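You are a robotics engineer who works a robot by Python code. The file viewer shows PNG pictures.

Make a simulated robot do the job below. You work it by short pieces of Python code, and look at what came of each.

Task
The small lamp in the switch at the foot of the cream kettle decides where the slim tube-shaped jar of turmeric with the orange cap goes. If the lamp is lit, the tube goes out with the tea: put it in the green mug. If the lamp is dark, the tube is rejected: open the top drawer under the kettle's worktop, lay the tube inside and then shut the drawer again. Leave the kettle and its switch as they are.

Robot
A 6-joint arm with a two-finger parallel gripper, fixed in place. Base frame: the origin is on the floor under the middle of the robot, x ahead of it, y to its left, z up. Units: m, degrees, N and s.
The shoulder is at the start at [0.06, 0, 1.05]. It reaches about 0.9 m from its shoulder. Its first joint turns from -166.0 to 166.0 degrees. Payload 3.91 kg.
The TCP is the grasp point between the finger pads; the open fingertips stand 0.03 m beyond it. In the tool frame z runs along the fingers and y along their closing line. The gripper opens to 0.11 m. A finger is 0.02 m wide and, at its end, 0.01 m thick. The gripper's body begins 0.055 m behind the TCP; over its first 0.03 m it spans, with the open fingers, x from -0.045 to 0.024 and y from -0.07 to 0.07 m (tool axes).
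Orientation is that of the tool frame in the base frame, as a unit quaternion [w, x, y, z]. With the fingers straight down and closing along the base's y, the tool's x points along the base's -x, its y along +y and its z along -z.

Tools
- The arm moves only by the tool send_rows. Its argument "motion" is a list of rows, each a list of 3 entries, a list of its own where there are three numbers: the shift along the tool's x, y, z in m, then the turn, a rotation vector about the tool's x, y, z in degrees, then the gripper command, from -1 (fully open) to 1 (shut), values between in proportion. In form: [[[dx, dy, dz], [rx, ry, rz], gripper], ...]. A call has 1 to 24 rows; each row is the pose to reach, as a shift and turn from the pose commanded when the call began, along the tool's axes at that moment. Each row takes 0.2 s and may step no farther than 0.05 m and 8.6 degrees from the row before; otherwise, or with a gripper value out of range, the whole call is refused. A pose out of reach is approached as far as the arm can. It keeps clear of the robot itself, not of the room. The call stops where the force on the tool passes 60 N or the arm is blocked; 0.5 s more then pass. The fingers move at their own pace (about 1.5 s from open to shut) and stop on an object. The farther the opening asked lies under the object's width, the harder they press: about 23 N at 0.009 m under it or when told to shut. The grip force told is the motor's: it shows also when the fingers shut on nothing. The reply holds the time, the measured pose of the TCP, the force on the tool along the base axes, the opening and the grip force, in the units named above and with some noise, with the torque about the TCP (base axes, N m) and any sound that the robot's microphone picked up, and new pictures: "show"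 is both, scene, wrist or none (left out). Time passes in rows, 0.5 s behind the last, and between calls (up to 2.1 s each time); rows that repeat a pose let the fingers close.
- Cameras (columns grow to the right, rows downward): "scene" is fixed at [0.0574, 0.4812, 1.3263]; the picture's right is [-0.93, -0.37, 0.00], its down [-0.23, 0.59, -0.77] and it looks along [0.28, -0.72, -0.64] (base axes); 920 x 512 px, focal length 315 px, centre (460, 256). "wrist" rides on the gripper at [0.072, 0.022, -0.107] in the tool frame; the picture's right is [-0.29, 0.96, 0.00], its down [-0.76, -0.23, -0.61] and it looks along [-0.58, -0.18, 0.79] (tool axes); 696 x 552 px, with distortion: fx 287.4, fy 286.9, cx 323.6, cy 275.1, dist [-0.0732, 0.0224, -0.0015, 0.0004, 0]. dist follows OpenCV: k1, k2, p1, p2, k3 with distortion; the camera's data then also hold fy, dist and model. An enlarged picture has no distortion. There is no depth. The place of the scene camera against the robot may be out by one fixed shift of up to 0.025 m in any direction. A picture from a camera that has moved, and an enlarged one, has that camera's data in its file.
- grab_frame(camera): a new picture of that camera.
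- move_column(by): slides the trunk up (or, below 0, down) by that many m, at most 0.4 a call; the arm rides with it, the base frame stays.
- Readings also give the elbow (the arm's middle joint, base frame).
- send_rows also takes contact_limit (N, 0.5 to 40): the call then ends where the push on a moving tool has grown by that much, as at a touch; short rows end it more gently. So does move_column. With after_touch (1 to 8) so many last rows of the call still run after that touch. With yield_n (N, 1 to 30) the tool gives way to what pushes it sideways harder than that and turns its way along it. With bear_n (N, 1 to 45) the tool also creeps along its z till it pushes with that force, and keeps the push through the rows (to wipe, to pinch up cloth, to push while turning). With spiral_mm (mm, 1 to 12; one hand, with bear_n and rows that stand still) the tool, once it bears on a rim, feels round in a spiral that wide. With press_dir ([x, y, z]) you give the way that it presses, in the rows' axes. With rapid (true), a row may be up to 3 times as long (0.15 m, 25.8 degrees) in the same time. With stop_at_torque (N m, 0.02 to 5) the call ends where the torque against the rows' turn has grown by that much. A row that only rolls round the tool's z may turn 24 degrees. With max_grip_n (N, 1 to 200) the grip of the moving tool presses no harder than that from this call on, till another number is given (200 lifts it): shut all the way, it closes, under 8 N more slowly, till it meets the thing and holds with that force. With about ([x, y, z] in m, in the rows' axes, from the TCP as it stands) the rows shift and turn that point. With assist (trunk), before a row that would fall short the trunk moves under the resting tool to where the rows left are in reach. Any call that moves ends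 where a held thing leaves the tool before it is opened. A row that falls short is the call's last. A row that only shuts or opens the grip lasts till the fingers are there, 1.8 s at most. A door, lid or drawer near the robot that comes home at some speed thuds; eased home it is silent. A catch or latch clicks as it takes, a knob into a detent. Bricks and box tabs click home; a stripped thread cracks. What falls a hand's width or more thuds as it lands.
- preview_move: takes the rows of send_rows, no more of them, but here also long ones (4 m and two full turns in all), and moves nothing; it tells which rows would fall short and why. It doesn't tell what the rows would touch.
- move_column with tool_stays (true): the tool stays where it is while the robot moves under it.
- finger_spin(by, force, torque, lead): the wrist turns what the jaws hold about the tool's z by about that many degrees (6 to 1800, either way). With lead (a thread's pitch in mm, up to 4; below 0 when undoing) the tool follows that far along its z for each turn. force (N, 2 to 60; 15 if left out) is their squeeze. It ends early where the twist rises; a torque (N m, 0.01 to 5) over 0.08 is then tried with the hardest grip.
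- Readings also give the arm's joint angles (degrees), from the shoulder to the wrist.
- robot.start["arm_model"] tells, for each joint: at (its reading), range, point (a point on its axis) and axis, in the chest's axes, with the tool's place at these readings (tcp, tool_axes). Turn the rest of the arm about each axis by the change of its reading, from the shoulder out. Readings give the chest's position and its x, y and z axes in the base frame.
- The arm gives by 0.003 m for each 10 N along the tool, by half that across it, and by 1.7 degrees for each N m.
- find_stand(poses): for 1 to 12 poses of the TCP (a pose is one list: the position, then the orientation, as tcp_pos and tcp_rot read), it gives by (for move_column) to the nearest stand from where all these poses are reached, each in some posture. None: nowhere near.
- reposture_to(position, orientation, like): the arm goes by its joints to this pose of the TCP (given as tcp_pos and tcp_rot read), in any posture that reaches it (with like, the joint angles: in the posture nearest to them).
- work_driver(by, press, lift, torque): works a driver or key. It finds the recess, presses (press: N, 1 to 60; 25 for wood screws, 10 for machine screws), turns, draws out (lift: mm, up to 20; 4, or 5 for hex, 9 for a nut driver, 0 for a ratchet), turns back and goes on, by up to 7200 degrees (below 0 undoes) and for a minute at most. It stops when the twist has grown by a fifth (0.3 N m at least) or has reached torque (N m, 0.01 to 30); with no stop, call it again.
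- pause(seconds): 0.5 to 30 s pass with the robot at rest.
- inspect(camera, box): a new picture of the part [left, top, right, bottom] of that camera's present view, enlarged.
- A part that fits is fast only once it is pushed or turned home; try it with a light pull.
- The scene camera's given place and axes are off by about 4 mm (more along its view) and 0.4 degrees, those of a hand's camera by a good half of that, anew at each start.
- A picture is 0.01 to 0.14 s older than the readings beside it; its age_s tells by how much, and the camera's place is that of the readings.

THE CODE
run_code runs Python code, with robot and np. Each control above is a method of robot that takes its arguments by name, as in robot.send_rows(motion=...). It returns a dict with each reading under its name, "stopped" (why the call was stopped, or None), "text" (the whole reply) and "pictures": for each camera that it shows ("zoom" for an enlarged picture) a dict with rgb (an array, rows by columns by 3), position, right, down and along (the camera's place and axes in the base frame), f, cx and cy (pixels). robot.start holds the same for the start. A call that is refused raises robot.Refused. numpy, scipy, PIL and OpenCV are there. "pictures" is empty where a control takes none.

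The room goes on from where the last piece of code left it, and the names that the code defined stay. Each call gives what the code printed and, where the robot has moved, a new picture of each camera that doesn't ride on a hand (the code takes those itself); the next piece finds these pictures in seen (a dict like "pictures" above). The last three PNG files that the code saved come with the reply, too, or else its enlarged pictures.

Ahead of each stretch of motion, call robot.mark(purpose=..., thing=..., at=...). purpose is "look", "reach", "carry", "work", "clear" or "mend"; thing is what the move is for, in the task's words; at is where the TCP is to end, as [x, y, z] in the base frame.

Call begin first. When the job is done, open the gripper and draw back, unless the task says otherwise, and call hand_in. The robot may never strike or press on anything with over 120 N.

Request:
begin()

```text
The code runs in /workdir/runs/start0.
time: 0.0
tcp_pos: [0.2502, 0.3091, 1.1937]
tcp_rot: [0.0, 0.0, 1.0, -0.001]
wrist_force: [-0.1, -0.4, -0.2]
moment: [0.01, -0.03, -0.01]
gripper_width: 0.1102
gripper_force: 0.1
joint angles: [-58.4, 8.7, 0.0, 78.8, 0.0, 92.5, 58.4]
elbow: [0.0733, 0.0216, 1.4137]
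trunk travel left (down, up): [-0.49, 0.1]
chest position: [-0.0001, 0.0012, 1.0499]
chest axes: [[1.0, 0.0, 0.0], [0.0, 1.0, -0.001], [0.0, 0.001, 1.0]]
at 0 s; pictures: scene
```

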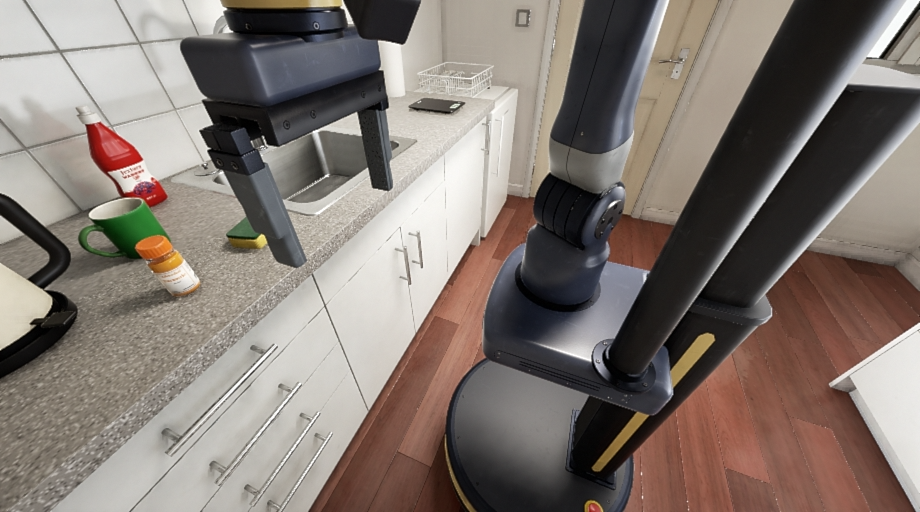

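```python
from PIL import Image
print(robot.start.keys())
print(robot.start['arm_model'])
w=robot.grab_frame(camera='wrist')
print(w['text'])
Image.fromarray(w['pictures']['wrist']['rgb']).save('w0.png')
z=robot.inspect(camera='scene',box=[0,260,120,380])
Image.fromarray(z['pictures']['zoom']['rgb']).save('z0.png')
z2=robot.inspect(camera='scene',box=[60,180,240,320])
Image.fromarray(z2['pictures']['zoom']['rgb']).save('z1.png')
print({k:v for k,v in w['pictures']['wrist'].items() if k!='rgb'})
print({k:v for k,v in z['pictures']['zoom'].items() if k!='rgb'})
```

```text
dict_keys(['stopped', 'text', 'time', 'tcp_pos', 'tcp_rot', 'wrist_force', 'moment', 'gripper_width', 'gripper_force', 'joint angles', 'elbow', 'trunk travel left (down, up)', 'chest position', 'chest axes', 'pictures', 'arm_model'])
{'at': [-58.37, 8.75, 0.0, 78.8, 0.0, 92.46, 58.36], 'range': [[-164.0, 164.0], [-84.0, 118.0], [0.0, 0.0], [2.0, 152.0], [-164.0, 164.0], [-115.0, 115.0], [-172.0, 172.0]], 'point': [[0.06, -0.0009, -0.1655], [0.06, -0.001, 0.0002], [0.0687, 0.013, 0.1081], [0.0734, 0.0205, 0.3645], [0.1304, 0.1131, 0.3392], [0.2502, 0.3074, 0.3492], [0.2502, 0.3075, 0.2792]], 'axis': [[0.0, 0.001, -1.0], [-0.8514, 0.5245, 0.0005], [0.0, 0.0, 0.0], [-0.8514, 0.5245, 0.0005], [0.524, 0.8506, 0.0437], [-0.8514, 0.5245, 0.0004], [0.0, 0.0009, -1.0]], 'slides': [False, False, False, False, False, False, False], 'tcp': [0.2502, 0.3076, 0.1442], 'tool_axes': [[-1.0, 0.0, 0.0], [0.0, 1.0, 0.0009], [0.0, 0.0009, -1.0]]}
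taken
{'position': array([0.1781, 0.3303, 1.3014]), 'right': array([ 0.29  ,  0.957 , -0.0028]), 'down': array([ 0.7603, -0.2286,  0.6081]), 'along': array([ 0.5813, -0.1785, -0.7939]), 'f': 287.4, 'cx': 323.6, 'cy': 275.1, 'fy': 286.9, 'dist': array([-0.0732,  0.0224, -0.0015,  0.0004,  0.    ]), 'model': 'radial', 'age_s': 0.041}
{'position': array([0.0574, 0.4812, 1.3263]), 'right': array([-0.9302, -0.367 ,  0.    ]), 'down': array([-0.2346,  0.5948, -0.7689]), 'along': array([ 0.2822, -0.7153, -0.6394]), 'f': 1343.2, 'cx': 1962.7, 'cy': -17.1, 'age_s': 0.063}
at 0 s; pictures: w0.png, z0.png, z1.png
```

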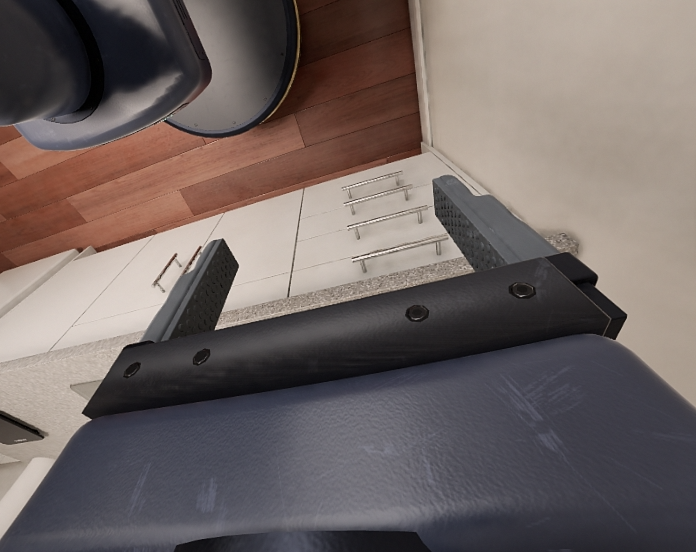

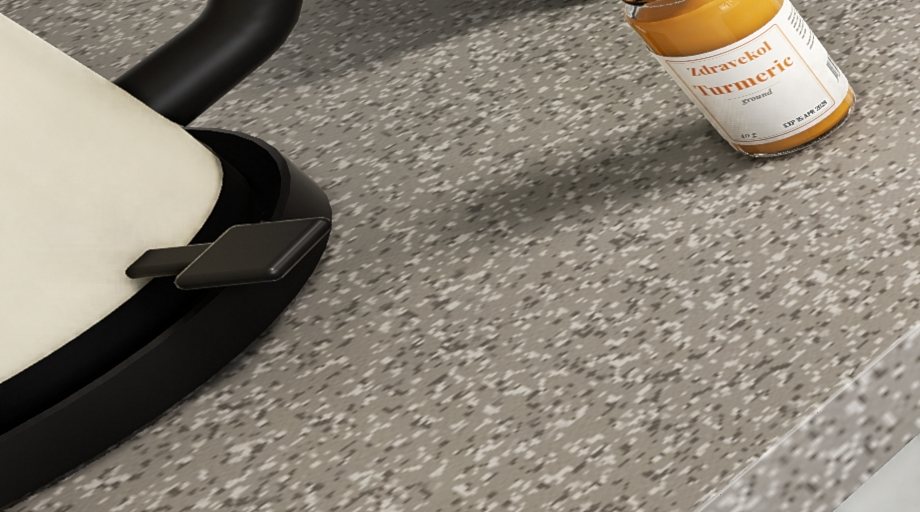

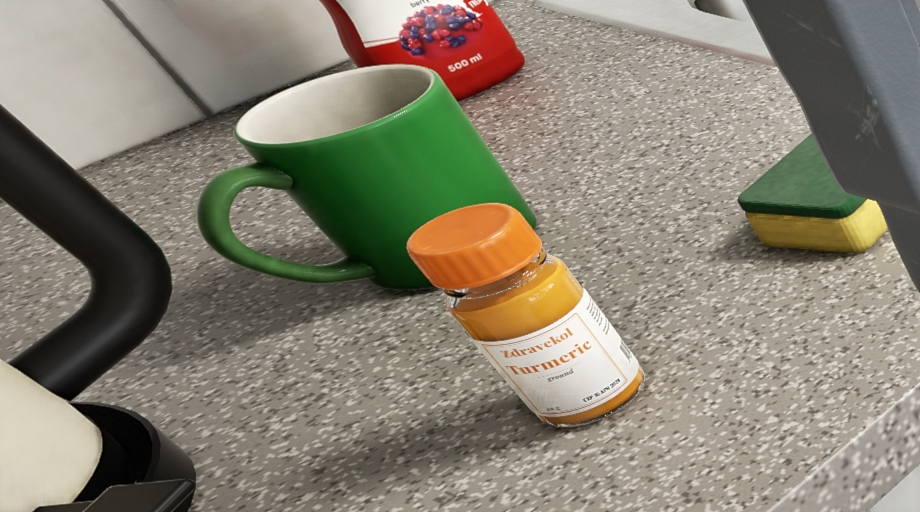

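```python
z=robot.inspect(camera='scene',box=[20,295,100,340])
Image.fromarray(z['pictures']['zoom']['rgb']).save('z0.png')
print({k:v for k,v in z['pictures']['zoom'].items() if k!='rgb'})
z2=robot.inspect(camera='scene',box=[120,300,360,500])
Image.fromarray(z2['pictures']['zoom']['rgb']).save('z1.png')
print({k:v for k,v in z2['pictures']['zoom'].items() if k!='rgb'})
z3=robot.inspect(camera='wrist',box=[280,150,500,310])
Image.fromarray(z3['pictures']['zoom']['rgb']).save('z2.png')
print({k:v for k,v in z3['pictures']['zoom'].items() if k!='rgb'})
```

```text
{'position': array([0.0574, 0.4812, 1.3263]), 'right': array([-0.9302, -0.367 ,  0.    ]), 'down': array([-0.2346,  0.5948, -0.7689]), 'along': array([ 0.2822, -0.7153, -0.6394]), 'f': 3581.9, 'cx': 5011.1, 'cy': -443.7, 'age_s': 0.063}
{'position': array([0.0574, 0.4812, 1.3263]), 'right': array([-0.9302, -0.367 ,  0.    ]), 'down': array([-0.2346,  0.5948, -0.7689]), 'along': array([ 0.2822, -0.7153, -0.6394]), 'f': 805.9, 'cx': 1023.2, 'cy': -112.6, 'age_s': 0.063}
{'position': array([0.1781, 0.3303, 1.3014]), 'right': array([ 0.29  ,  0.957 , -0.0028]), 'down': array([ 0.7603, -0.2286,  0.6081]), 'along': array([ 0.5813, -0.1785, -0.7939]), 'f': 882.1, 'cx': 135.6, 'cy': 417.7, 'age_s': 0.041}
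at 0 s; pictures: z0.png, z1.png, z2.png
```

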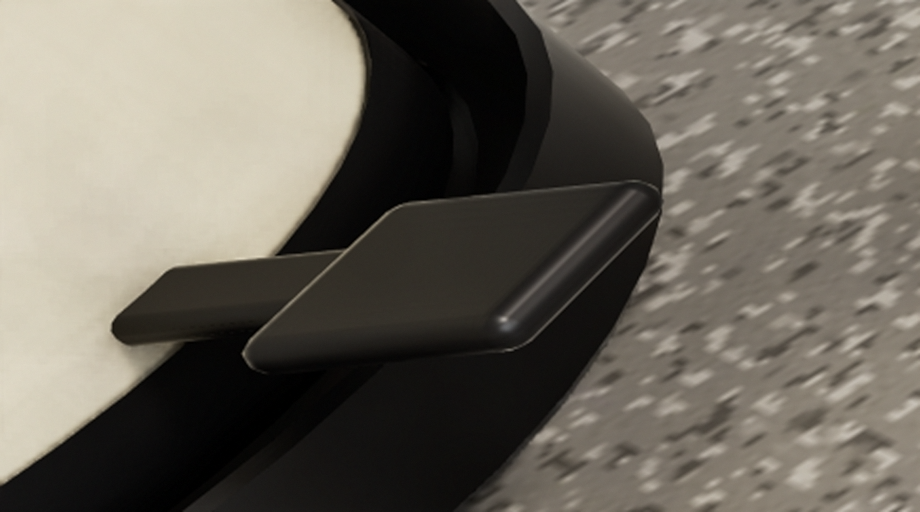

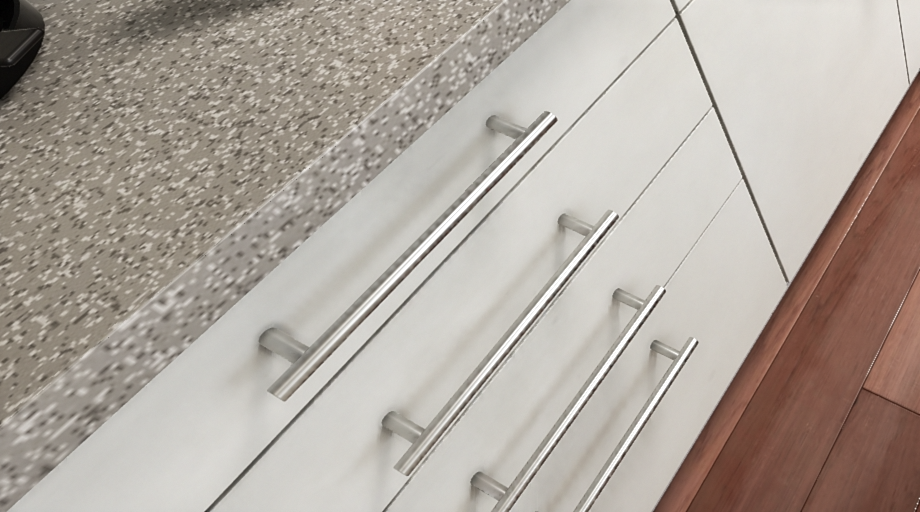

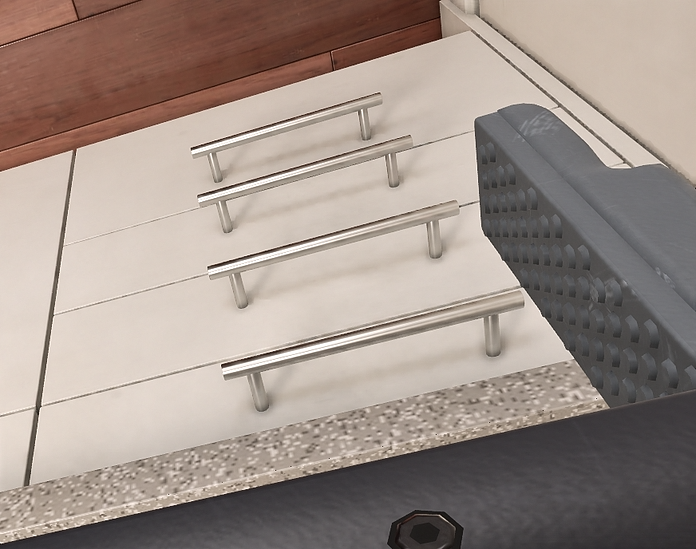

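```python
import cv2
from scipy.spatial.transform import Rotation as R
def ray(p,u,v):
    if 'dist' in p and p.get('dist') is not None:
        K=np.array([[p['f'],0,p['cx']],[0,p.get('fy',p['f']),p['cy']],[0,0,1]])
        x,y=cv2.undistortPoints(np.array([[[u,v]]],float),K,np.array(p['dist'],float))[0,0]
    else:
        x,y=(u-p['cx'])/p['f'],(v-p['cy'])/p['f']
    d=np.array(p['along'])+x*np.array(p['right'])+y*np.array(p['down'])
    return np.array(p['position'],float),d/np.linalg.norm(d)
def tri(*rays):
    A=np.zeros((3,3));b=np.zeros(3)
    for o,d in rays:
        M=np.eye(3)-np.outer(d,d);A+=M;b+=M@o
    X=np.linalg.solve(A,b)
    return X.round(4),[round(float(np.linalg.norm(np.cross(X-o,d))),4) for o,d in rays]
def onplane(r,ax,val):
    o,d=r;return (o+d*(val-o[ax])/d[ax]).round(4)
def proj(p,X):
    v=np.array(X)-p['position'];zz=v@p['along']
    x,y=v@p['right']/zz,v@p['down']/zz
    if 'dist' in p and p.get('dist') is not None:
        K=np.array([[p['f'],0,p['cx']],[0,p.get('fy',p['f']),p['cy']],[0,0,1]])
        return cv2.projectPoints(np.array([[x,y,1.]]),np.zeros(3),np.zeros(3),K,np.array(p['dist'],float))[0][0,0]
    return np.array([p['cx']+p['f']*x,p['cy']+p['f']*y])
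S1=z2['pictures']['zoom'];W1=z3['pictures']['zoom']
S0=robot.start['pictures']['scene'];W0=w['pictures']['wrist']
for n,a,b in [('end+y',(280,393),(523,298)),('end-y',(550,117),(222,372)),('post+y',(268,339),(493,352)),('post-y',(492,123),(262,406)),
  ('2end+y',(403,469),(458,208)),('2end-y',(614,214),(208,272)),('2post+y',(388,422),(435,254)),('2post-y',(563,221),(241,304)),('gap',(678,13),(39,408)),('gap2',(713,105),(53,314))]:
    print(n,tri(ray(S1,*a),ray(W1,*b)))
```

```text
end+y (array([0.5113, 0.4802, 0.8158]), [0.0017, 0.0017])
end-y (array([0.5086, 0.287 , 0.8201]), [0.0018, 0.0018])
post+y (array([0.5554, 0.4631, 0.8062]), [0.001, 0.001])
post-y (array([0.543 , 0.3066, 0.821 ]), [0.0018, 0.0018])
2end+y (array([0.5161, 0.4805, 0.6695]), [0.0027, 0.0027])
2end-y (array([0.5104, 0.2856, 0.6768]), [0.0026, 0.0026])
2post+y (array([0.5588, 0.4634, 0.6577]), [0.0012, 0.0012])
2post-y (array([0.5508, 0.3041, 0.6697]), [0.0022, 0.0022])
gap (array([0.5312, 0.1433, 0.7731]), [0.0041, 0.0041])
gap2 (array([0.5386, 0.14  , 0.6245]), [0.0033, 0.0033])
at 0 s; pictures: none, as the robot has not moved
```

```python
zj=robot.inspect(camera='scene',box=[110,225,240,305]);J=zj['pictures']['zoom']
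Image.fromarray(J['rgb']).save('z0.png')
print({k:v for k,v in J.items() if k!='rgb'})
# worktop edge lines: plane intersections
def lineplane(p,a,b):
    o,d1=ray(p,*a);_,d2=ray(p,*b);n=np.cross(d1,d2);n/=np.linalg.norm(n);return o,n
def line2(A,B,y):
    (o1,n1),(o2,n2)=A,B
    M=np.array([n1,n2,[0,1,0]]);X=np.linalg.solve(M,[n1@o1,n2@o2,y]);d=np.cross(n1,n2);return X.round(4),(d/np.linalg.norm(d)).round(3)
for zt in (0.88,0.9,0.92):
    print(zt,'edge',onplane(ray(S1,0,415),2,zt),onplane(ray(S1,497,0),2,zt),onplane(ray(S0,480,115),2,zt))
    print('jar',onplane(ray(S0,185,287),2,zt),'mug',onplane(ray(S0,148,247),2,zt),'kettle base rim',onplane(ray(S0,76,315),2,zt),onplane(ray(S0,0,378),2,zt),'sponge',onplane(ray(S0,248,245),2,zt))
print('floor',onplane(ray(W0,422,150),2,0),onplane(ray(W0,409,0),2,0))
print('front bottom',onplane(ray(W0,303,189),0,0.545),onplane(ray(W0,432,153),0,0.545),onplane(ray(S0,368,411),0,0.545))
z3=robot.inspect(camera='wrist',box=[400,100,696,340])
Image.fromarray(z3['pictures']['zoom']['rgb']).save('z2.png')
Image.fromarray(S0['rgb']).resize((1840,1024),Image.LANCZOS).save('s.png')
```

```text
{'position': array([0.0574, 0.4812, 1.3263]), 'right': array([-0.9302, -0.367 ,  0.    ]), 'down': array([-0.2346,  0.5948, -0.7689]), 'along': array([ 0.2822, -0.7153, -0.6394]), 'f': 2014.8, 'cx': 2284.0, 'cy': 198.4, 'age_s': 0.063}
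0.88 edge [0.5689 0.5359 0.88  ] [0.5694 0.2466 0.88  ] [ 0.5539 -1.0393  0.88  ]
jar [0.7262 0.2714 0.88  ] mug [0.9327 0.2148 0.88  ] kettle base rim [0.8394 0.3923 0.88  ] [0.7956 0.5057 0.88  ] sponge [0.7254 0.125  0.88  ]
0.9 edge [0.5459 0.5334 0.9   ] [0.5465 0.2571 0.9   ] [ 0.5316 -0.9711  0.9   ]
jar [0.6963 0.2808 0.9   ] mug [0.8934 0.2267 0.9   ] kettle base rim [0.8044 0.3962 0.9   ] [0.7625 0.5046 0.9   ] sponge [0.6955 0.1409 0.9   ]
0.92 edge [0.523 0.531 0.92 ] [0.5235 0.2676 0.92  ] [ 0.5094 -0.903   0.92  ]
jar [0.6663 0.2902 0.92  ] mug [0.8542 0.2387 0.92  ] kettle base rim [0.7693 0.4002 0.92  ] [0.7295 0.5035 0.92  ] sponge [0.6655 0.1569 0.92  ]
floor [0.5994 0.6445 0.    ] [0.0907 0.6548 0.    ]
front bottom [0.545  0.1323 0.218 ] [0.545  0.6225 0.2311] [0.545  0.1308 0.1944]
at 0 s; pictures: z0.png, z2.png, s.png
```

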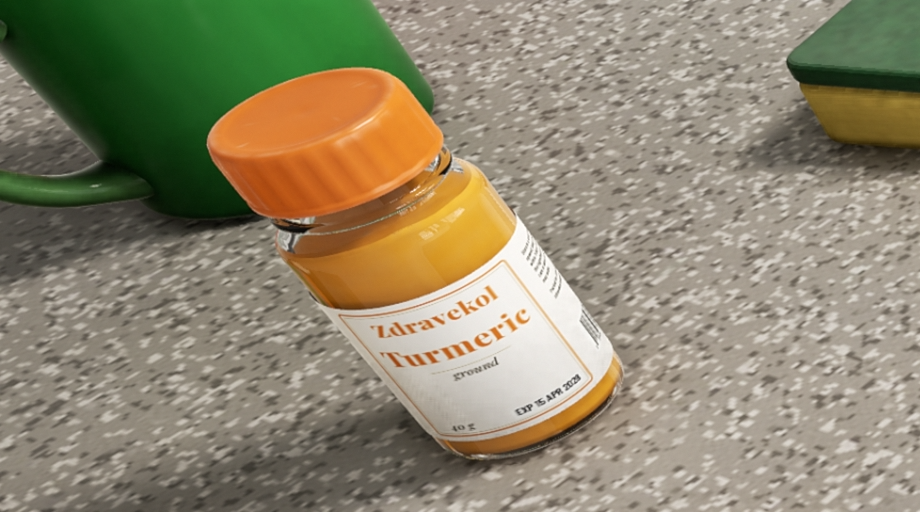

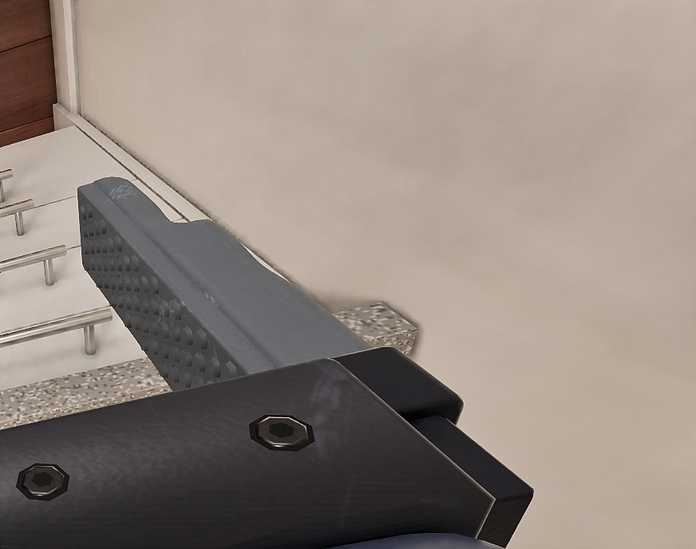

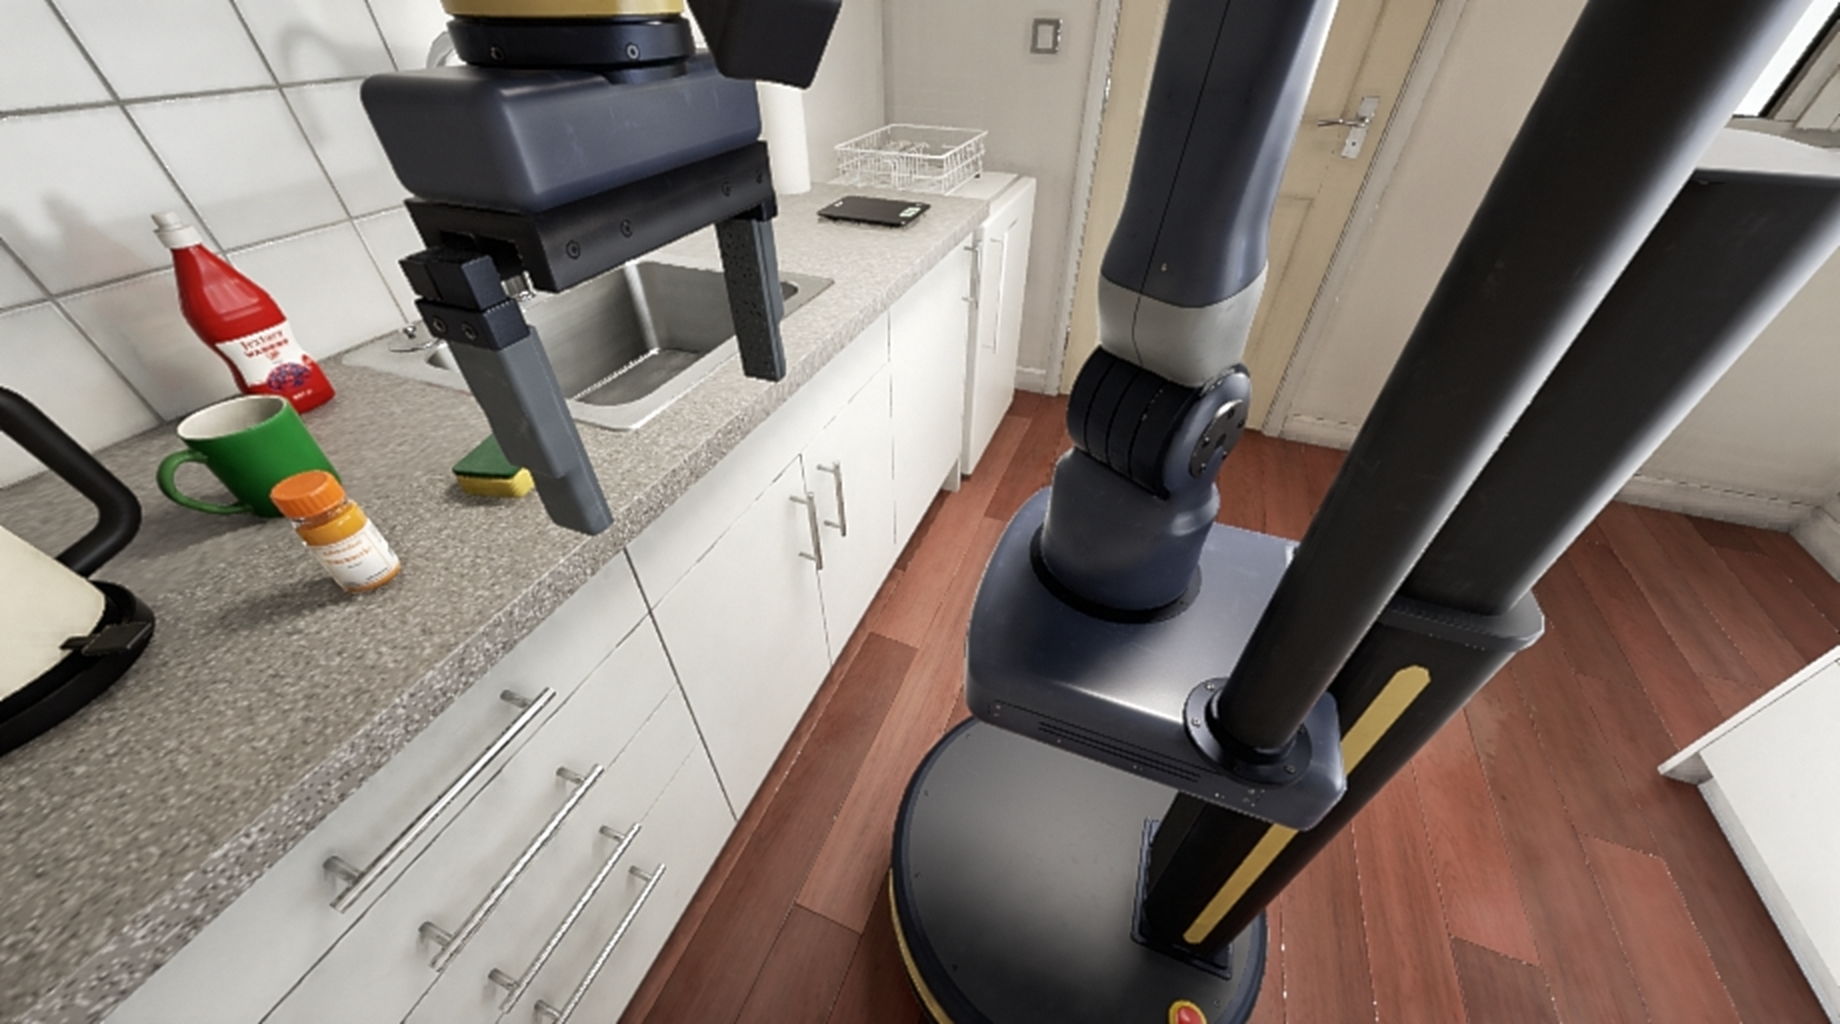

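```python
from scipy.optimize import least_squares
from scipy.spatial.transform import Slerp
AM=robot.start['arm_model']
def fk(q,chest=np.array([0,0.0012,1.05]),pts=False):
    Rm=np.eye(3);t=np.zeros(3);P=[]
    for i in range(7):
        p=np.array(AM['point'][i]);P.append(Rm@p+t+chest)
        a=np.array(AM['axis'][i])
        if np.linalg.norm(a)<.5: continue
        r=R.from_rotvec(a/np.linalg.norm(a)*np.radians(q[i]-AM['at'][i])).as_matrix()
        t=t+Rm@(p-r@p);Rm=Rm@r
    pos=Rm@np.array(AM['tcp'])+t+chest;Ro=Rm@np.array(AM['tool_axes']).T
    return (pos,Ro,P) if pts else (pos,Ro)
def ik(pos,Rt,q0,chest=np.array([0,0.0012,1.05])):
    idx=[0,1,3,4,5,6]
    def f(x):
        q=np.zeros(7);q[idx]=x;p,Ro=fk(q,chest)
        return np.r_[(p-pos)*5,R.from_matrix(Ro@Rt.as_matrix().T).as_rotvec()]
    s=least_squares(f,np.array(q0,float)[idx]);q=np.zeros(7);q[idx]=s.x
    return q,s.cost
def Q2R(q): return R.from_quat([q[1],q[2],q[3],q[0]])
def R2Q(r): x,y,z_,w_=r.as_quat();return [float(w_),float(x),float(y),float(z_)]
def ori(pitch,roll,yaw=0):
    # tool z ahead, pitched down; roll 0: camera (tool x) on top
    base=R.from_matrix(np.array([[0,0,1],[0,-1,0],[1,0,0]],float).T)
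    return R.from_euler('z',yaw,degrees=True)*R.from_euler('y',pitch,degrees=True)*base*R.from_euler('z',roll,degrees=True)
def simpath(wps,q0,n=8,show=True):
    q=np.array(q0,float)
    for (p0,r0),(p1,r1) in zip(wps[:-1],wps[1:]):
        sl=Slerp([0,1],R.concatenate([r0,r1]))
        if show: print('-- turn',round(np.degrees((r0.inv()*r1).magnitude())))
        for s in np.linspace(0,1,n*2+1)[1:]:
            p=np.array(p0)*(1-s)+np.array(p1)*s
            q,c=ik(p,sl(s),q)
            if show and round(s*n*2)%4==0: print(p.round(3),q.round(0),'%.0e'%c,'elbow',fk(q,pts=True)[2][3].round(2))
    return q
p0=np.array(robot.start['tcp_pos']);r0=Q2R(robot.start['tcp_rot']);q0=robot.start['joint angles']
for roll in (90,-90):
    print('ROLL',roll,ori(20,roll).as_matrix()[:,0].round(2))
    simpath([(p0,r0),([.42,.38,.85],ori(20,roll)),([.5,.38,.82],ori(20,roll)),([.24,.38,.82],ori(20,roll)),([.25,.36,1.0],ori(20,roll*.7)),([.67,.28,.97],ori(20,0)),([.38,.33,.82],ori(110,0))],q0)
zf=robot.inspect(camera='scene',box=[180,60,420,280]);F=zf['pictures']['zoom']
im=F['rgb'].copy()
for sx in(-.01,.01):
  for sy in(-.065,-.055,.055,.065):
    u=proj(F,p0+r0.apply([sx,sy,.03]));print(sx,sy,u.round(1));cv2.circle(im,tuple(int(round(a)) for a in u),2,(255,0,0),-1)
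Image.fromarray(im).save('z0.png')
```

```text
ROLL 90 [ 0. -1.  0.]
-- turn 109
[0.293 0.327 1.108] [-64.  18.   0.  85. -19.  81.  48.] 2e-23 elbow [0.1  0.08 1.41]
[0.335 0.345 1.022] [-68.  30.   0.  91. -41.  68.  47.] 5e-21 elbow [0.12 0.14 1.38]
[0.378 0.362 0.936] [-69.  45.   0.  95. -71.  59.  55.] 2e-20 elbow [0.14 0.22 1.33]
[0.42 0.38 0.85] [ -66.   63.    0.   94. -104.   62.   66.] 3e-19 elbow [0.19 0.29 1.24]
-- turn 0
[0.44  0.38  0.842] [ -64.   65.    0.   92. -106.   61.   66.] 1e-16 elbow [0.2  0.28 1.23]
[0.46  0.38  0.835] [ -61.   66.    0.   89. -108.   60.   65.] 1e-16 elbow [0.21 0.28 1.22]
[0.48  0.38  0.828] [ -59.   68.    0.   87. -110.   59.   65.] 1e-16 elbow [0.23 0.28 1.21]
[0.5  0.38 0.82] [ -57.   70.    0.   84. -111.   58.   64.] 1e-16 elbow [0.24 0.28 1.2 ]
-- turn 0
[0.435 0.38  0.82 ] [ -64.   68.    0.   90. -107.   62.   68.] 2e-25 elbow [0.2  0.29 1.21]
[0.37 0.38 0.82] [ -73.   67.    0.   95. -100.   66.   71.] 1e-25 elbow [0.16 0.31 1.22]
[0.305 0.38  0.82 ] [-82.  67.   0.  98. -92.  69.  73.] 2e-26 elbow [0.1  0.32 1.22]
[0.24 0.38 0.82] [-92.  67.   0.  98. -83.  71.  74.] 1e-26 elbow [0.05 0.32 1.22]
-- turn 27
[0.242 0.375 0.865] [-92.  59.   0. 102. -82.  72.  64.] 3e-14 elbow [0.05 0.3  1.26]
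[0.245 0.37  0.91 ] [-91.  51.   0. 106. -81.  72.  52.] 3e-14 elbow [0.05 0.27 1.3 ]
[0.248 0.365 0.955] [-91.  44.   0. 108. -79.  73.  40.] 2e-14 elbow [0.06 0.23 1.33]
[0.25 0.36 1.  ] [-90.  36.   0. 109. -78.  74.  26.] 1e-14 elbow [0.06 0.19 1.36]
-- turn 63
[0.355 0.34  0.992] [-73.  37.   0. 110. -92.  64.  11.] 7e-24 elbow [0.12 0.19 1.36]
[0.46  0.32  0.985] [ -57.   40.    0.  105. -106.   55.   -5.] 4e-22 elbow [0.18 0.18 1.35]
[0.565 0.3   0.978] [ -44.   46.    0.   94. -115.   46.  -22.] 4e-22 elbow [0.23 0.17 1.32]
[0.67 0.28 0.97] [ -34.   54.    0.   79. -118.   36.  -44.] 8e-22 elbow [0.29 0.15 1.29]
-- turn 90
[0.598 0.293 0.932] [-37.  48.   0.  83. -75.  27. -80.] 3e-17 elbow [0.26 0.15 1.31]
[0.525 0.305 0.895] [ -39.   47.    0.   83.  -29.   34. -119.] 4e-17 elbow [0.25 0.16 1.32]
[0.452 0.318 0.857] [ -40.   51.    0.   80.   -2.   47. -139.] 4e-21 elbow [0.26 0.17 1.3 ]
[0.38 0.33 0.82] [ -40.   58.    0.   77.   14.   62. -148.] 2e-23 elbow [0.28 0.19 1.27]
ROLL -90 [0. 1. 0.]
-- turn 109
[0.293 0.327 1.108] [-58.   8.   0.  97.  -9.  58.  81.] 1e-18 elbow [0.07 0.02 1.41]
[0.335 0.345 1.022] [-61.  17.   0. 109. -46.  30. 137.] 6e-25 elbow [0.1  0.07 1.41]
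[0.378 0.362 0.936] [ -64.   39.    0.  109. -101.   41.  217.] 2e-27 elbow [0.15 0.18 1.35]
[0.42 0.38 0.85] [ -66.   63.    0.   94. -104.   62.  246.] 6e-18 elbow [0.19 0.28 1.24]
-- turn 0
[0.44  0.38  0.842] [ -64.   65.    0.   92. -106.   61.  246.] 1e-16 elbow [0.2  0.28 1.23]
[0.46  0.38  0.835] [ -61.   66.    0.   89. -108.   60.  245.] 1e-16 elbow [0.21 0.28 1.22]
[0.48  0.38  0.828] [ -59.   68.    0.   87. -110.   59.  245.] 1e-16 elbow [0.23 0.28 1.21]
[0.5  0.38 0.82] [ -57.   70.    0.   84. -111.   58.  244.] 1e-16 elbow [0.24 0.28 1.2 ]
-- turn 0
[0.435 0.38  0.82 ] [ -64.   68.    0.   90. -107.   62.  248.] 2e-25 elbow [0.2  0.29 1.21]
[0.37 0.38 0.82] [ -73.   67.    0.   95. -100.   66.  251.] 1e-25 elbow [0.16 0.31 1.22]
[0.305 0.38  0.82 ] [-82.  67.   0.  98. -92.  69. 253.] 3e-26 elbow [0.1  0.32 1.22]
[0.24 0.38 0.82] [-92.  67.   0.  98. -83.  71. 254.] 1e-26 elbow [0.05 0.32 1.22]
-- turn 27
[0.242 0.375 0.865] [-92.  59.   0. 102. -82.  72. 257.] 3e-14 elbow [0.05 0.3  1.26]
[0.245 0.37  0.91 ] [-91.  51.   0. 106. -81.  72. 259.] 3e-14 elbow [0.05 0.27 1.3 ]
[0.248 0.365 0.955] [-91.  44.   0. 108. -79.  73. 260.] 2e-14 elbow [0.06 0.23 1.33]
[0.25 0.36 1.  ] [-90.  36.   0. 109. -78.  74. 260.] 1e-14 elbow [0.06 0.19 1.36]
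-- turn 63
[0.355 0.34  0.992] [-73.  37.   0. 110. -92.  64. 277.] 8e-24 elbow [0.12 0.19 1.36]
[0.46  0.32  0.985] [ -57.   40.    0.  105. -106.   55.  292.] 4e-22 elbow [0.18 0.18 1.35]
[0.565 0.3   0.978] [ -44.   46.    0.   94. -115.   46.  306.] 4e-22 elbow [0.23 0.17 1.32]
[0.67 0.28 0.97] [ -34.   54.    0.   79. -118.   36.  316.] 8e-22 elbow [0.29 0.15 1.29]
-- turn 90
[0.598 0.293 0.932] [-37.  48.   0.  83. -75.  27. 280.] 3e-17 elbow [0.26 0.15 1.31]
[0.525 0.305 0.895] [-39.  47.   0.  83. -29.  34. 241.] 4e-17 elbow [0.25 0.16 1.32]
[0.452 0.318 0.857] [-40.  51.   0.  80.  -2.  47. 221.] 4e-21 elbow [0.26 0.17 1.3 ]
[0.38 0.33 0.82] [-40.  58.   0.  77.  14.  62. 212.] 2e-23 elbow [0.28 0.19 1.27]
-0.01 -0.065 [607.3 315. ]
-0.01 -0.055 [594.  325.3]
-0.01 0.055 [397.  479.6]
-0.01 0.065 [372.6 498.6]
0.01 -0.065 [645.3 323.1]
0.01 -0.055 [632.7 333.8]
0.01 0.055 [443.6 494.5]
0.01 0.065 [420.1 514.5]
at 0 s; pictures: z0.png
```

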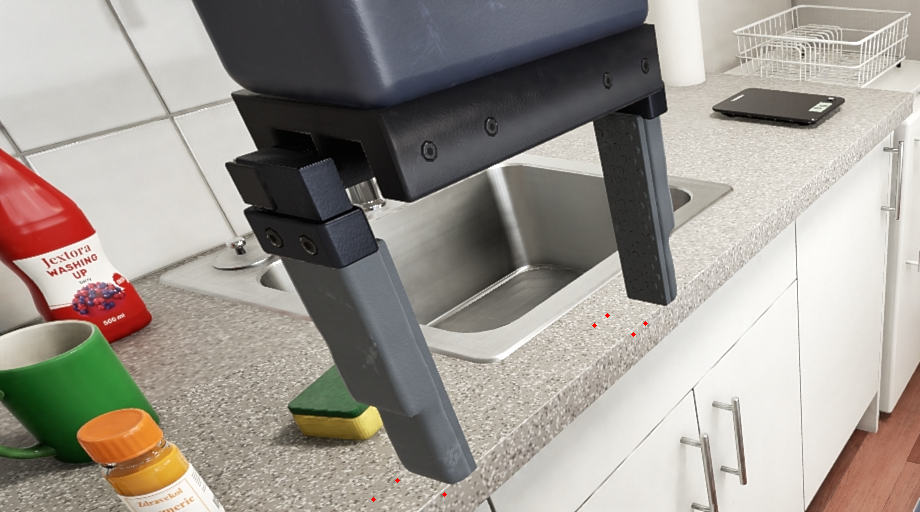

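```python
obs=[([-.01,-.055,.03],(627,297)),([.01,-.055,.03],(666,305)),([.01,-.065,.03],(678,296)),([-.01,.065,.03],(405,471)),([.01,.065,.03],(455,486)),([.01,.055,.03],(477,467))]
for a,b in [((522,290),(429,151)),((417,313),(491,127)),((201,357),(607,80)),((131,370),(645,65))]:
    o,d=ray(W0,*a);X=onplane((r0.inv().apply(o-p0),r0.inv().apply(d)),0,0.024);print(X);obs.append((X,b))
def sh(p,s): q=dict(p);q['position']=np.array(p['position'])+s;return q
for sub in (obs[:6],obs):
    s=least_squares(lambda s:np.concatenate([proj(sh(F,s),p0+r0.apply(X))-np.array(u) for X,u in sub]),np.zeros(3))
    print(s.x.round(4),s.fun.round(1))
SH=s.x
S1c=sh(S1,SH);S0c=sh(S0,SH);Jc=sh(J,SH)
for n,a,b in [('end+y',(280,393),(523,298)),('end-y',(550,117),(222,372)),('post+y',(268,339),(493,352)),('post-y',(492,123),(262,406)),
  ('2end+y',(403,469),(458,208)),('2end-y',(614,214),(208,272)),('2post+y',(388,422),(435,254)),('2post-y',(563,221),(241,304)),('gap',(678,13),(39,408)),('gap2',(713,105),(53,314))]:
    print(n,tri(ray(S1c,*a),ray(W1,*b)))
print('edge low',line2(lineplane(S1c,(10,511),(570,0)),lineplane(W1,(0,491),(570,360)),.38))
for zt in (0.88,0.9,0.92):
    print(zt,'edge',onplane(ray(S1c,0,415),2,zt),onplane(ray(S1c,497,0),2,zt),'jar',onplane(ray(Jc,530,400),2,zt))
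```

```text
[ 0.024   0.0495 -0.0636]
[ 0.024   0.0276 -0.0636]
[ 0.024  -0.026  -0.0639]
[ 0.024  -0.0482 -0.0639]
[ 0.0177  0.0029 -0.0154] [-1.3  0.8  0.5  1.1  0.9 -0.5 -1.3 -0.6 -0.2  0.4  1.5 -0.8]
[ 0.0165  0.0047 -0.0144] [-1.   0.6  0.5  0.9  0.8 -0.6  1.4 -2.6  2.  -1.8  3.4 -2.8 -8.7  4.6
 -3.8  2.2  3.9 -0.9  5.7 -1.5]
end+y (array([0.5191, 0.484 , 0.8081]), [0.0006, 0.0006])
end-y (array([0.5298, 0.2865, 0.7954]), [0.002, 0.002])
post+y (array([0.5659, 0.4671, 0.7955]), [0.001, 0.001])
post-y (array([0.5655, 0.3068, 0.7962]), [0.0014, 0.0014])
2end+y (array([0.5221, 0.4836, 0.6649]), [0.0008, 0.0008])
2end-y (array([0.526 , 0.2866, 0.6566]), [0.0023, 0.0023])
2post+y (array([0.5666, 0.4669, 0.6502]), [0.002, 0.002])
2post-y (array([0.5676, 0.3054, 0.6487]), [0.0021, 0.0021])
gap (array([0.5621, 0.132 , 0.7351]), [0.001, 0.001])
gap2 (array([0.5611, 0.134 , 0.593 ]), [0.0025, 0.0025])
edge low (array([0.514 , 0.38  , 0.8855]), array([-0.027, -0.999,  0.034]))
0.88 edge [0.5689 0.5389 0.88  ] [0.5694 0.2589 0.88  ] jar [0.7182 0.2831 0.88  ]
0.9 edge [0.5459 0.5364 0.9   ] [0.5464 0.2694 0.9   ] jar [0.6883 0.2925 0.9   ]
0.92 edge [0.523  0.5339 0.92  ] [0.5235 0.2799 0.92  ] jar [0.6585 0.3019 0.92  ]
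at 0 s; pictures: none, as the robot has not moved
```

```python
from scipy.spatial.transform import RotationSpline
from scipy.interpolate import PchipInterpolator, CubicSpline
cur={'p':p0.copy(),'r':r0,'g':-1.0}
def G(wd): return 1-wd/0.055
def plan(wps,vmax=0.04,wmax=7.5,nmin=3,ramp=0.25):
    P=np.array([cur['p']]+[w_[0] for w_ in wps],float);Rs=R.concatenate([cur['r']]+[w_[1] for w_ in wps]);Gs=[cur['g']]+[w_[2] for w_ in wps]
    d=[max(np.linalg.norm(P[i+1]-P[i])/vmax,np.degrees((Rs[i].inv()*Rs[i+1]).magnitude())/wmax,1e-3) for i in range(len(wps))]
    T=np.r_[0,np.cumsum(d)]
    fp=PchipInterpolator(T,P);fr=RotationSpline(T,Rs) if len(T)>2 else Slerp(T,Rs)
    tt=np.linspace(0,T[-1],400);pp=fp(tt);rr=fr(tt)
    c=np.r_[0,np.cumsum(np.maximum(np.linalg.norm(np.diff(pp,axis=0),axis=1)/vmax,np.degrees((rr[:-1].inv()*rr[1:]).magnitude())/wmax)+1e-9)]
    n=nmin
    while True:
        v=np.minimum(1,np.minimum(np.arange(1,n+1),np.arange(n,0,-1))/2.5)
        if v.sum()>=c[-1]:break
        n+=1
    ts=np.clip(np.interp(np.cumsum(v)/v.sum()*c[-1],c,tt),0,T[-1])
    return [(fp(t),fr(t),float(np.interp(t,T,Gs))) for t in ts]
def rows(pl):
    ri=cur['r'].inv()
    return [[ri.apply(np.array(p)-cur['p']).tolist(),(ri*r).as_rotvec(degrees=True).tolist(),float(g)] for p,r,g in pl]
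def go(pl,**k):
    global last
    last=robot.send_rows(motion=rows(pl),**k);print(last['text'])
    if last['stopped'] or 'yield_n' in k: cur.update(p=np.array(last['tcp_pos']),r=Q2R(last['tcp_rot']),g=pl[-1][2])
    else: cur.update(p=np.array(pl[-1][0],float),r=pl[-1][1],g=pl[-1][2])
    return last
pl=plan([([.41,.375,.92],ori(22,90),G(.05))],wmax=8)
print(len(pl));print(robot.preview_move(motion=rows(pl))['text'])
robot.mark(purpose='reach',thing='handle of the top drawer',at=[.515,.385,.802])
r_=go(pl,show='wrist');W2=r_['pictures']['wrist'];Image.fromarray(W2['rgb']).save('w1.png')
```

```text
16
every row is in reach
time: 4.3
tcp_pos: [0.4108, 0.3749, 0.919]
tcp_rot: [0.394, -0.586, 0.587, -0.395]
wrist_force: [1.0, 0.0, -0.1]
moment: [-0.01, -0.04, 0.0]
gripper_width: 0.0513
gripper_force: 0.1
joint angles: [-66.8, 50.9, 0.0, 98.9, -98.3, 59.4, 57.5]
elbow: [0.1654, 0.2418, 1.3046]
joints allow a turn about the tool's z of: [110.0, -230.0]
trunk travel left (down, up): [-0.49, 0.1]
chest position: [0.0007, 0.0015, 1.0495]
chest axes: [[1.0, 0.0, -0.0002], [0.0, 1.0, -0.0015], [0.0002, 0.0015, 1.0]]
at 4 s; pictures: scene, w1.png
```

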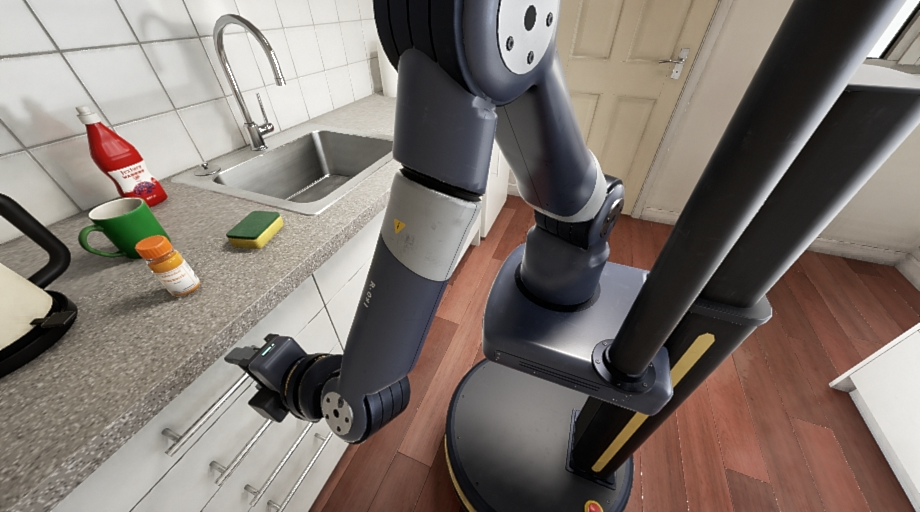

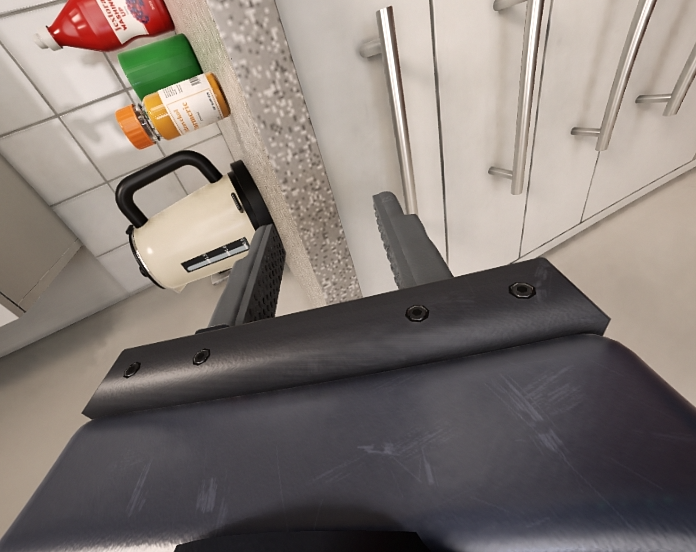

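```python
def zoom(cam,box,name):
    p=robot.inspect(camera=cam,box=box)['pictures']['zoom'];Image.fromarray(p['rgb']).save(name);return p
K2=zoom('wrist',[175,145,295,245],'z0.png')
J2=zoom('wrist',[105,55,245,165],'z1.png')
H2=zoom('wrist',[270,0,550,222],'z2.png')
```

```text
at 4 s; pictures: z0.png, z1.png, z2.png
```

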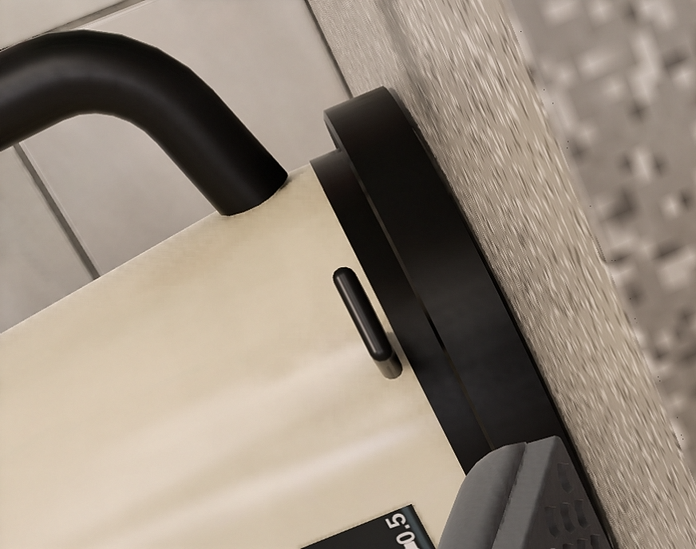

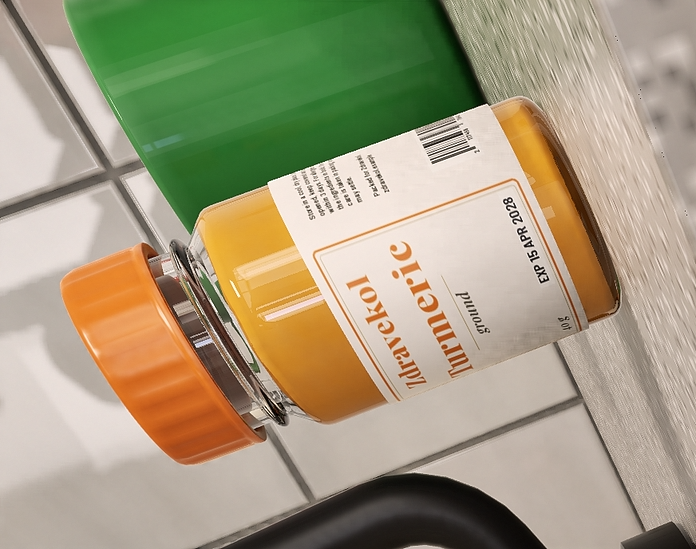

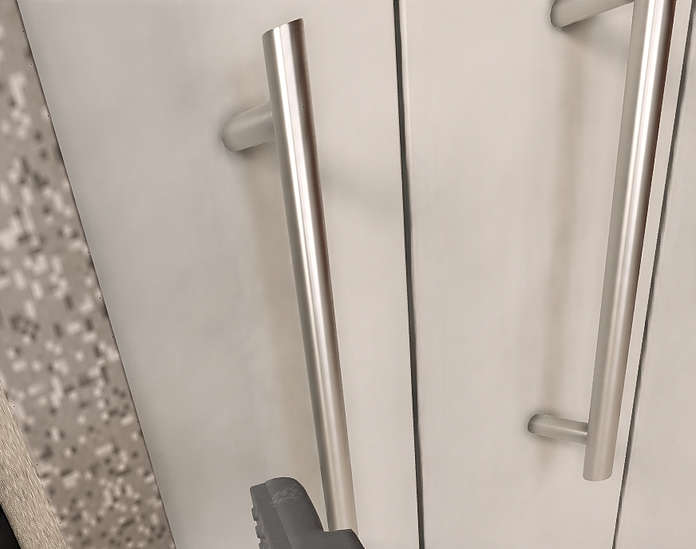

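```python
print('end-y',tri(ray(S1c,550,117),ray(W1,222,372),ray(H2,282,28)),tri(ray(W1,222,372),ray(H2,282,28)))
print('post-y',tri(ray(S1c,492,123),ray(W1,262,406),ray(H2,233,134)))
print('2end+y',tri(ray(S1c,403,469),ray(W1,458,208),ray(H2,598,475)))
print('2post+y',tri(ray(S1c,388,422),ray(W1,435,254),ray(H2,539,424)))
print('bar',line2(lineplane(W1,(222,372),(523,298)),lineplane(H2,(282,28),(340,520)),.385))
print('gapline',line2(lineplane(S1c,(207,511),(678,13)),lineplane(H2,(396,0),(422,548)),.385), onplane(ray(H2,410,274),0,.562))
print('edge low',onplane(ray(H2,18,0),0,.545),onplane(ray(H2,172,548),0,.545))
print('edge top',line2(lineplane(S1c,(0,415),(497,0)),lineplane(W2,(207,0),(327,303)),.385))
print('jar top',tri(ray(Jc,302,115),ray(J2,128,368)))
print('jar bottom',tri(ray(Jc,530,400),ray(J2,565,210)))
print('switch',tri(ray(sh(z['pictures']['zoom'],SH),580,260),ray(K2,362,315)))
o,d1=ray(J2,268,181);_,d2=ray(J2,388,404);print('jar ang',np.arccos(d1@d2),o)
o,d1=ray(H2,285,200);_,d2=ray(H2,322,197);print('bar ang',np.arccos(d1@d2))
```

```text
end-y (array([0.5333, 0.2849, 0.7908]), [0.0024, 0.0021, 0.0012]) (array([0.529 , 0.2847, 0.7934]), [0.0007, 0.0007])
post-y (array([0.5695, 0.3051, 0.7917]), [0.0017, 0.0019, 0.0017])
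2end+y (array([0.5304, 0.4849, 0.6501]), [0.0024, 0.0022, 0.0016])
2post+y (array([0.5696, 0.4672, 0.6453]), [0.0024, 0.0018, 0.0006])
bar (array([0.5278, 0.385 , 0.7949]), array([ 0.012, -1.   , -0.015]))
gapline (array([0.5832, 0.385 , 0.71  ]), array([-0.011,  1.   ,  0.007])) [0.562  0.3693 0.7268]
edge low [0.545  0.2586 0.862 ] [0.545  0.4281 0.8644]
edge top (array([0.5401, 0.385 , 0.9053]), array([-0.005,  1.   ,  0.003]))
jar top (array([0.6725, 0.2962, 1.0112]), [0.0019, 0.0019])
jar bottom (array([0.6725, 0.2966, 0.9111]), [0.0011, 0.0011])
switch (array([0.7144, 0.4191, 0.9469]), [0.0001, 0.0001])
jar ang 0.12024577328543326 [0.3027 0.302  0.9385]
bar ang 0.043203310190314294
at 4 s; pictures: none, as the robot has not moved
```

```python
rh=ori(20,90);dz=rh.apply([0,0,1]);bar=np.array([.529,.385,.7945]);ph=bar-.012*dz
pl=plan([(ph-.055*dz,rh,G(.045)),(ph,rh,G(.045))],vmax=.03)
for p,r,g in pl: print(p.round(3))
pl+= [(ph,rh,1.0)]
robot.mark(purpose='reach',thing='handle of the top drawer',at=ph.tolist())
r_=go(pl,show='wrist');Image.fromarray(r_['pictures']['wrist']['rgb']).save('w1.png')
```

```text
[0.412 0.376 0.909]
[0.417 0.379 0.888]
[0.428 0.382 0.863]
[0.443 0.384 0.84 ]
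[0.462 0.385 0.82 ]
[0.486 0.385 0.807]
[0.507 0.385 0.801]
[0.518 0.385 0.799]
time: 7.2
tcp_pos: [0.5183, 0.3857, 0.7992]
tcp_rot: [0.405, -0.578, 0.58, -0.407]
wrist_force: [1.0, -1.5, 2.9]
moment: [-0.06, 0.01, -0.01]
gripper_width: 0.0119
gripper_force: 23.5
joint angles: [-55.5, 73.3, 0.0, 79.4, -112.2, 56.9, 63.2]
elbow: [0.2504, 0.2809, 1.1828]
joints allow a turn about the tool's z of: [110.0, -230.0]
trunk travel left (down, up): [-0.49, 0.1]
chest position: [0.001, 0.0014, 1.0496]
chest axes: [[1.0, -0.0001, -0.0005], [0.0001, 1.0, -0.0014], [0.0005, 0.0014, 1.0]]
at 7 s; pictures: scene, w1.png
```

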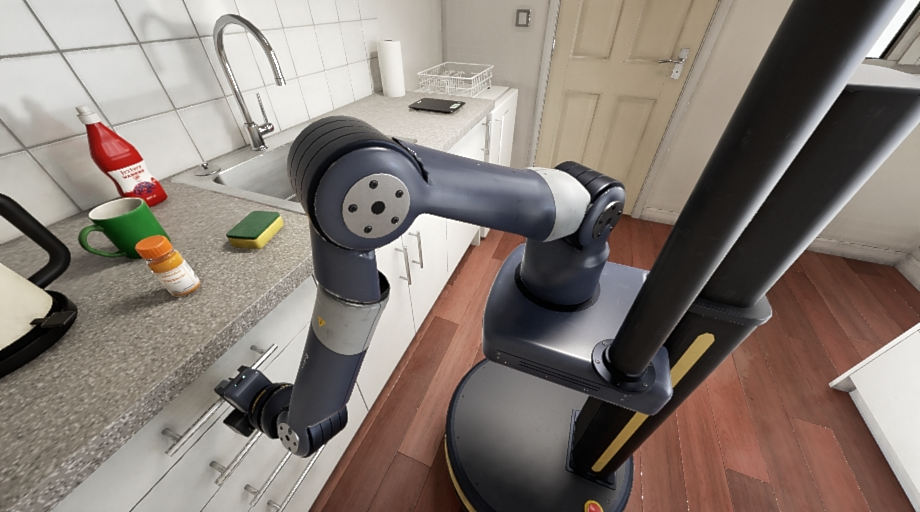

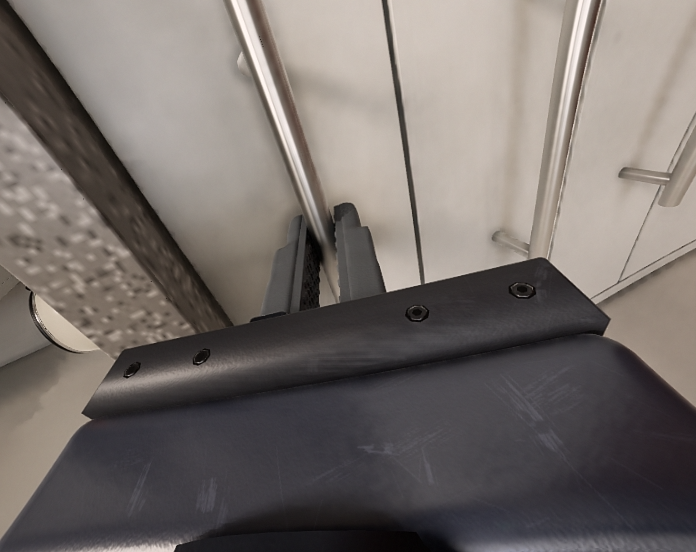

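```python
po=ph+[-.28,0,0]
pl=plan([(po,rh,1.0)],vmax=.02)
print(len(pl),robot.preview_move(motion=rows(pl))['text'])
robot.mark(purpose='work',thing='top drawer (pull open)',at=po.tolist())
r_=go(pl,show='wrist',yield_n=10);W3=r_['pictures']['wrist'];Image.fromarray(W3['rgb']).save('w1.png')
```

```text
16 every row is in reach
time: 10.8
tcp_pos: [0.2374, 0.3846, 0.7989]
tcp_rot: [0.405, -0.577, 0.58, -0.408]
wrist_force: [3.2, 0.1, 7.2]
moment: [-0.07, -0.14, -0.2]
gripper_width: 0.0119
gripper_force: 23.0
joint angles: [-92.2, 70.0, 0.0, 95.7, -82.5, 71.6, 74.8]
elbow: [0.0466, 0.3308, 1.2034]
joints allow a turn about the tool's z of: [90.0, -240.0]
trunk travel left (down, up): [-0.49, 0.1]
chest position: [0.0002, 0.0014, 1.0496]
chest axes: [[1.0, -0.0001, 0.0002], [0.0001, 1.0, -0.0014], [-0.0002, 0.0014, 1.0]]
at 11 s; pictures: scene, w1.png
```

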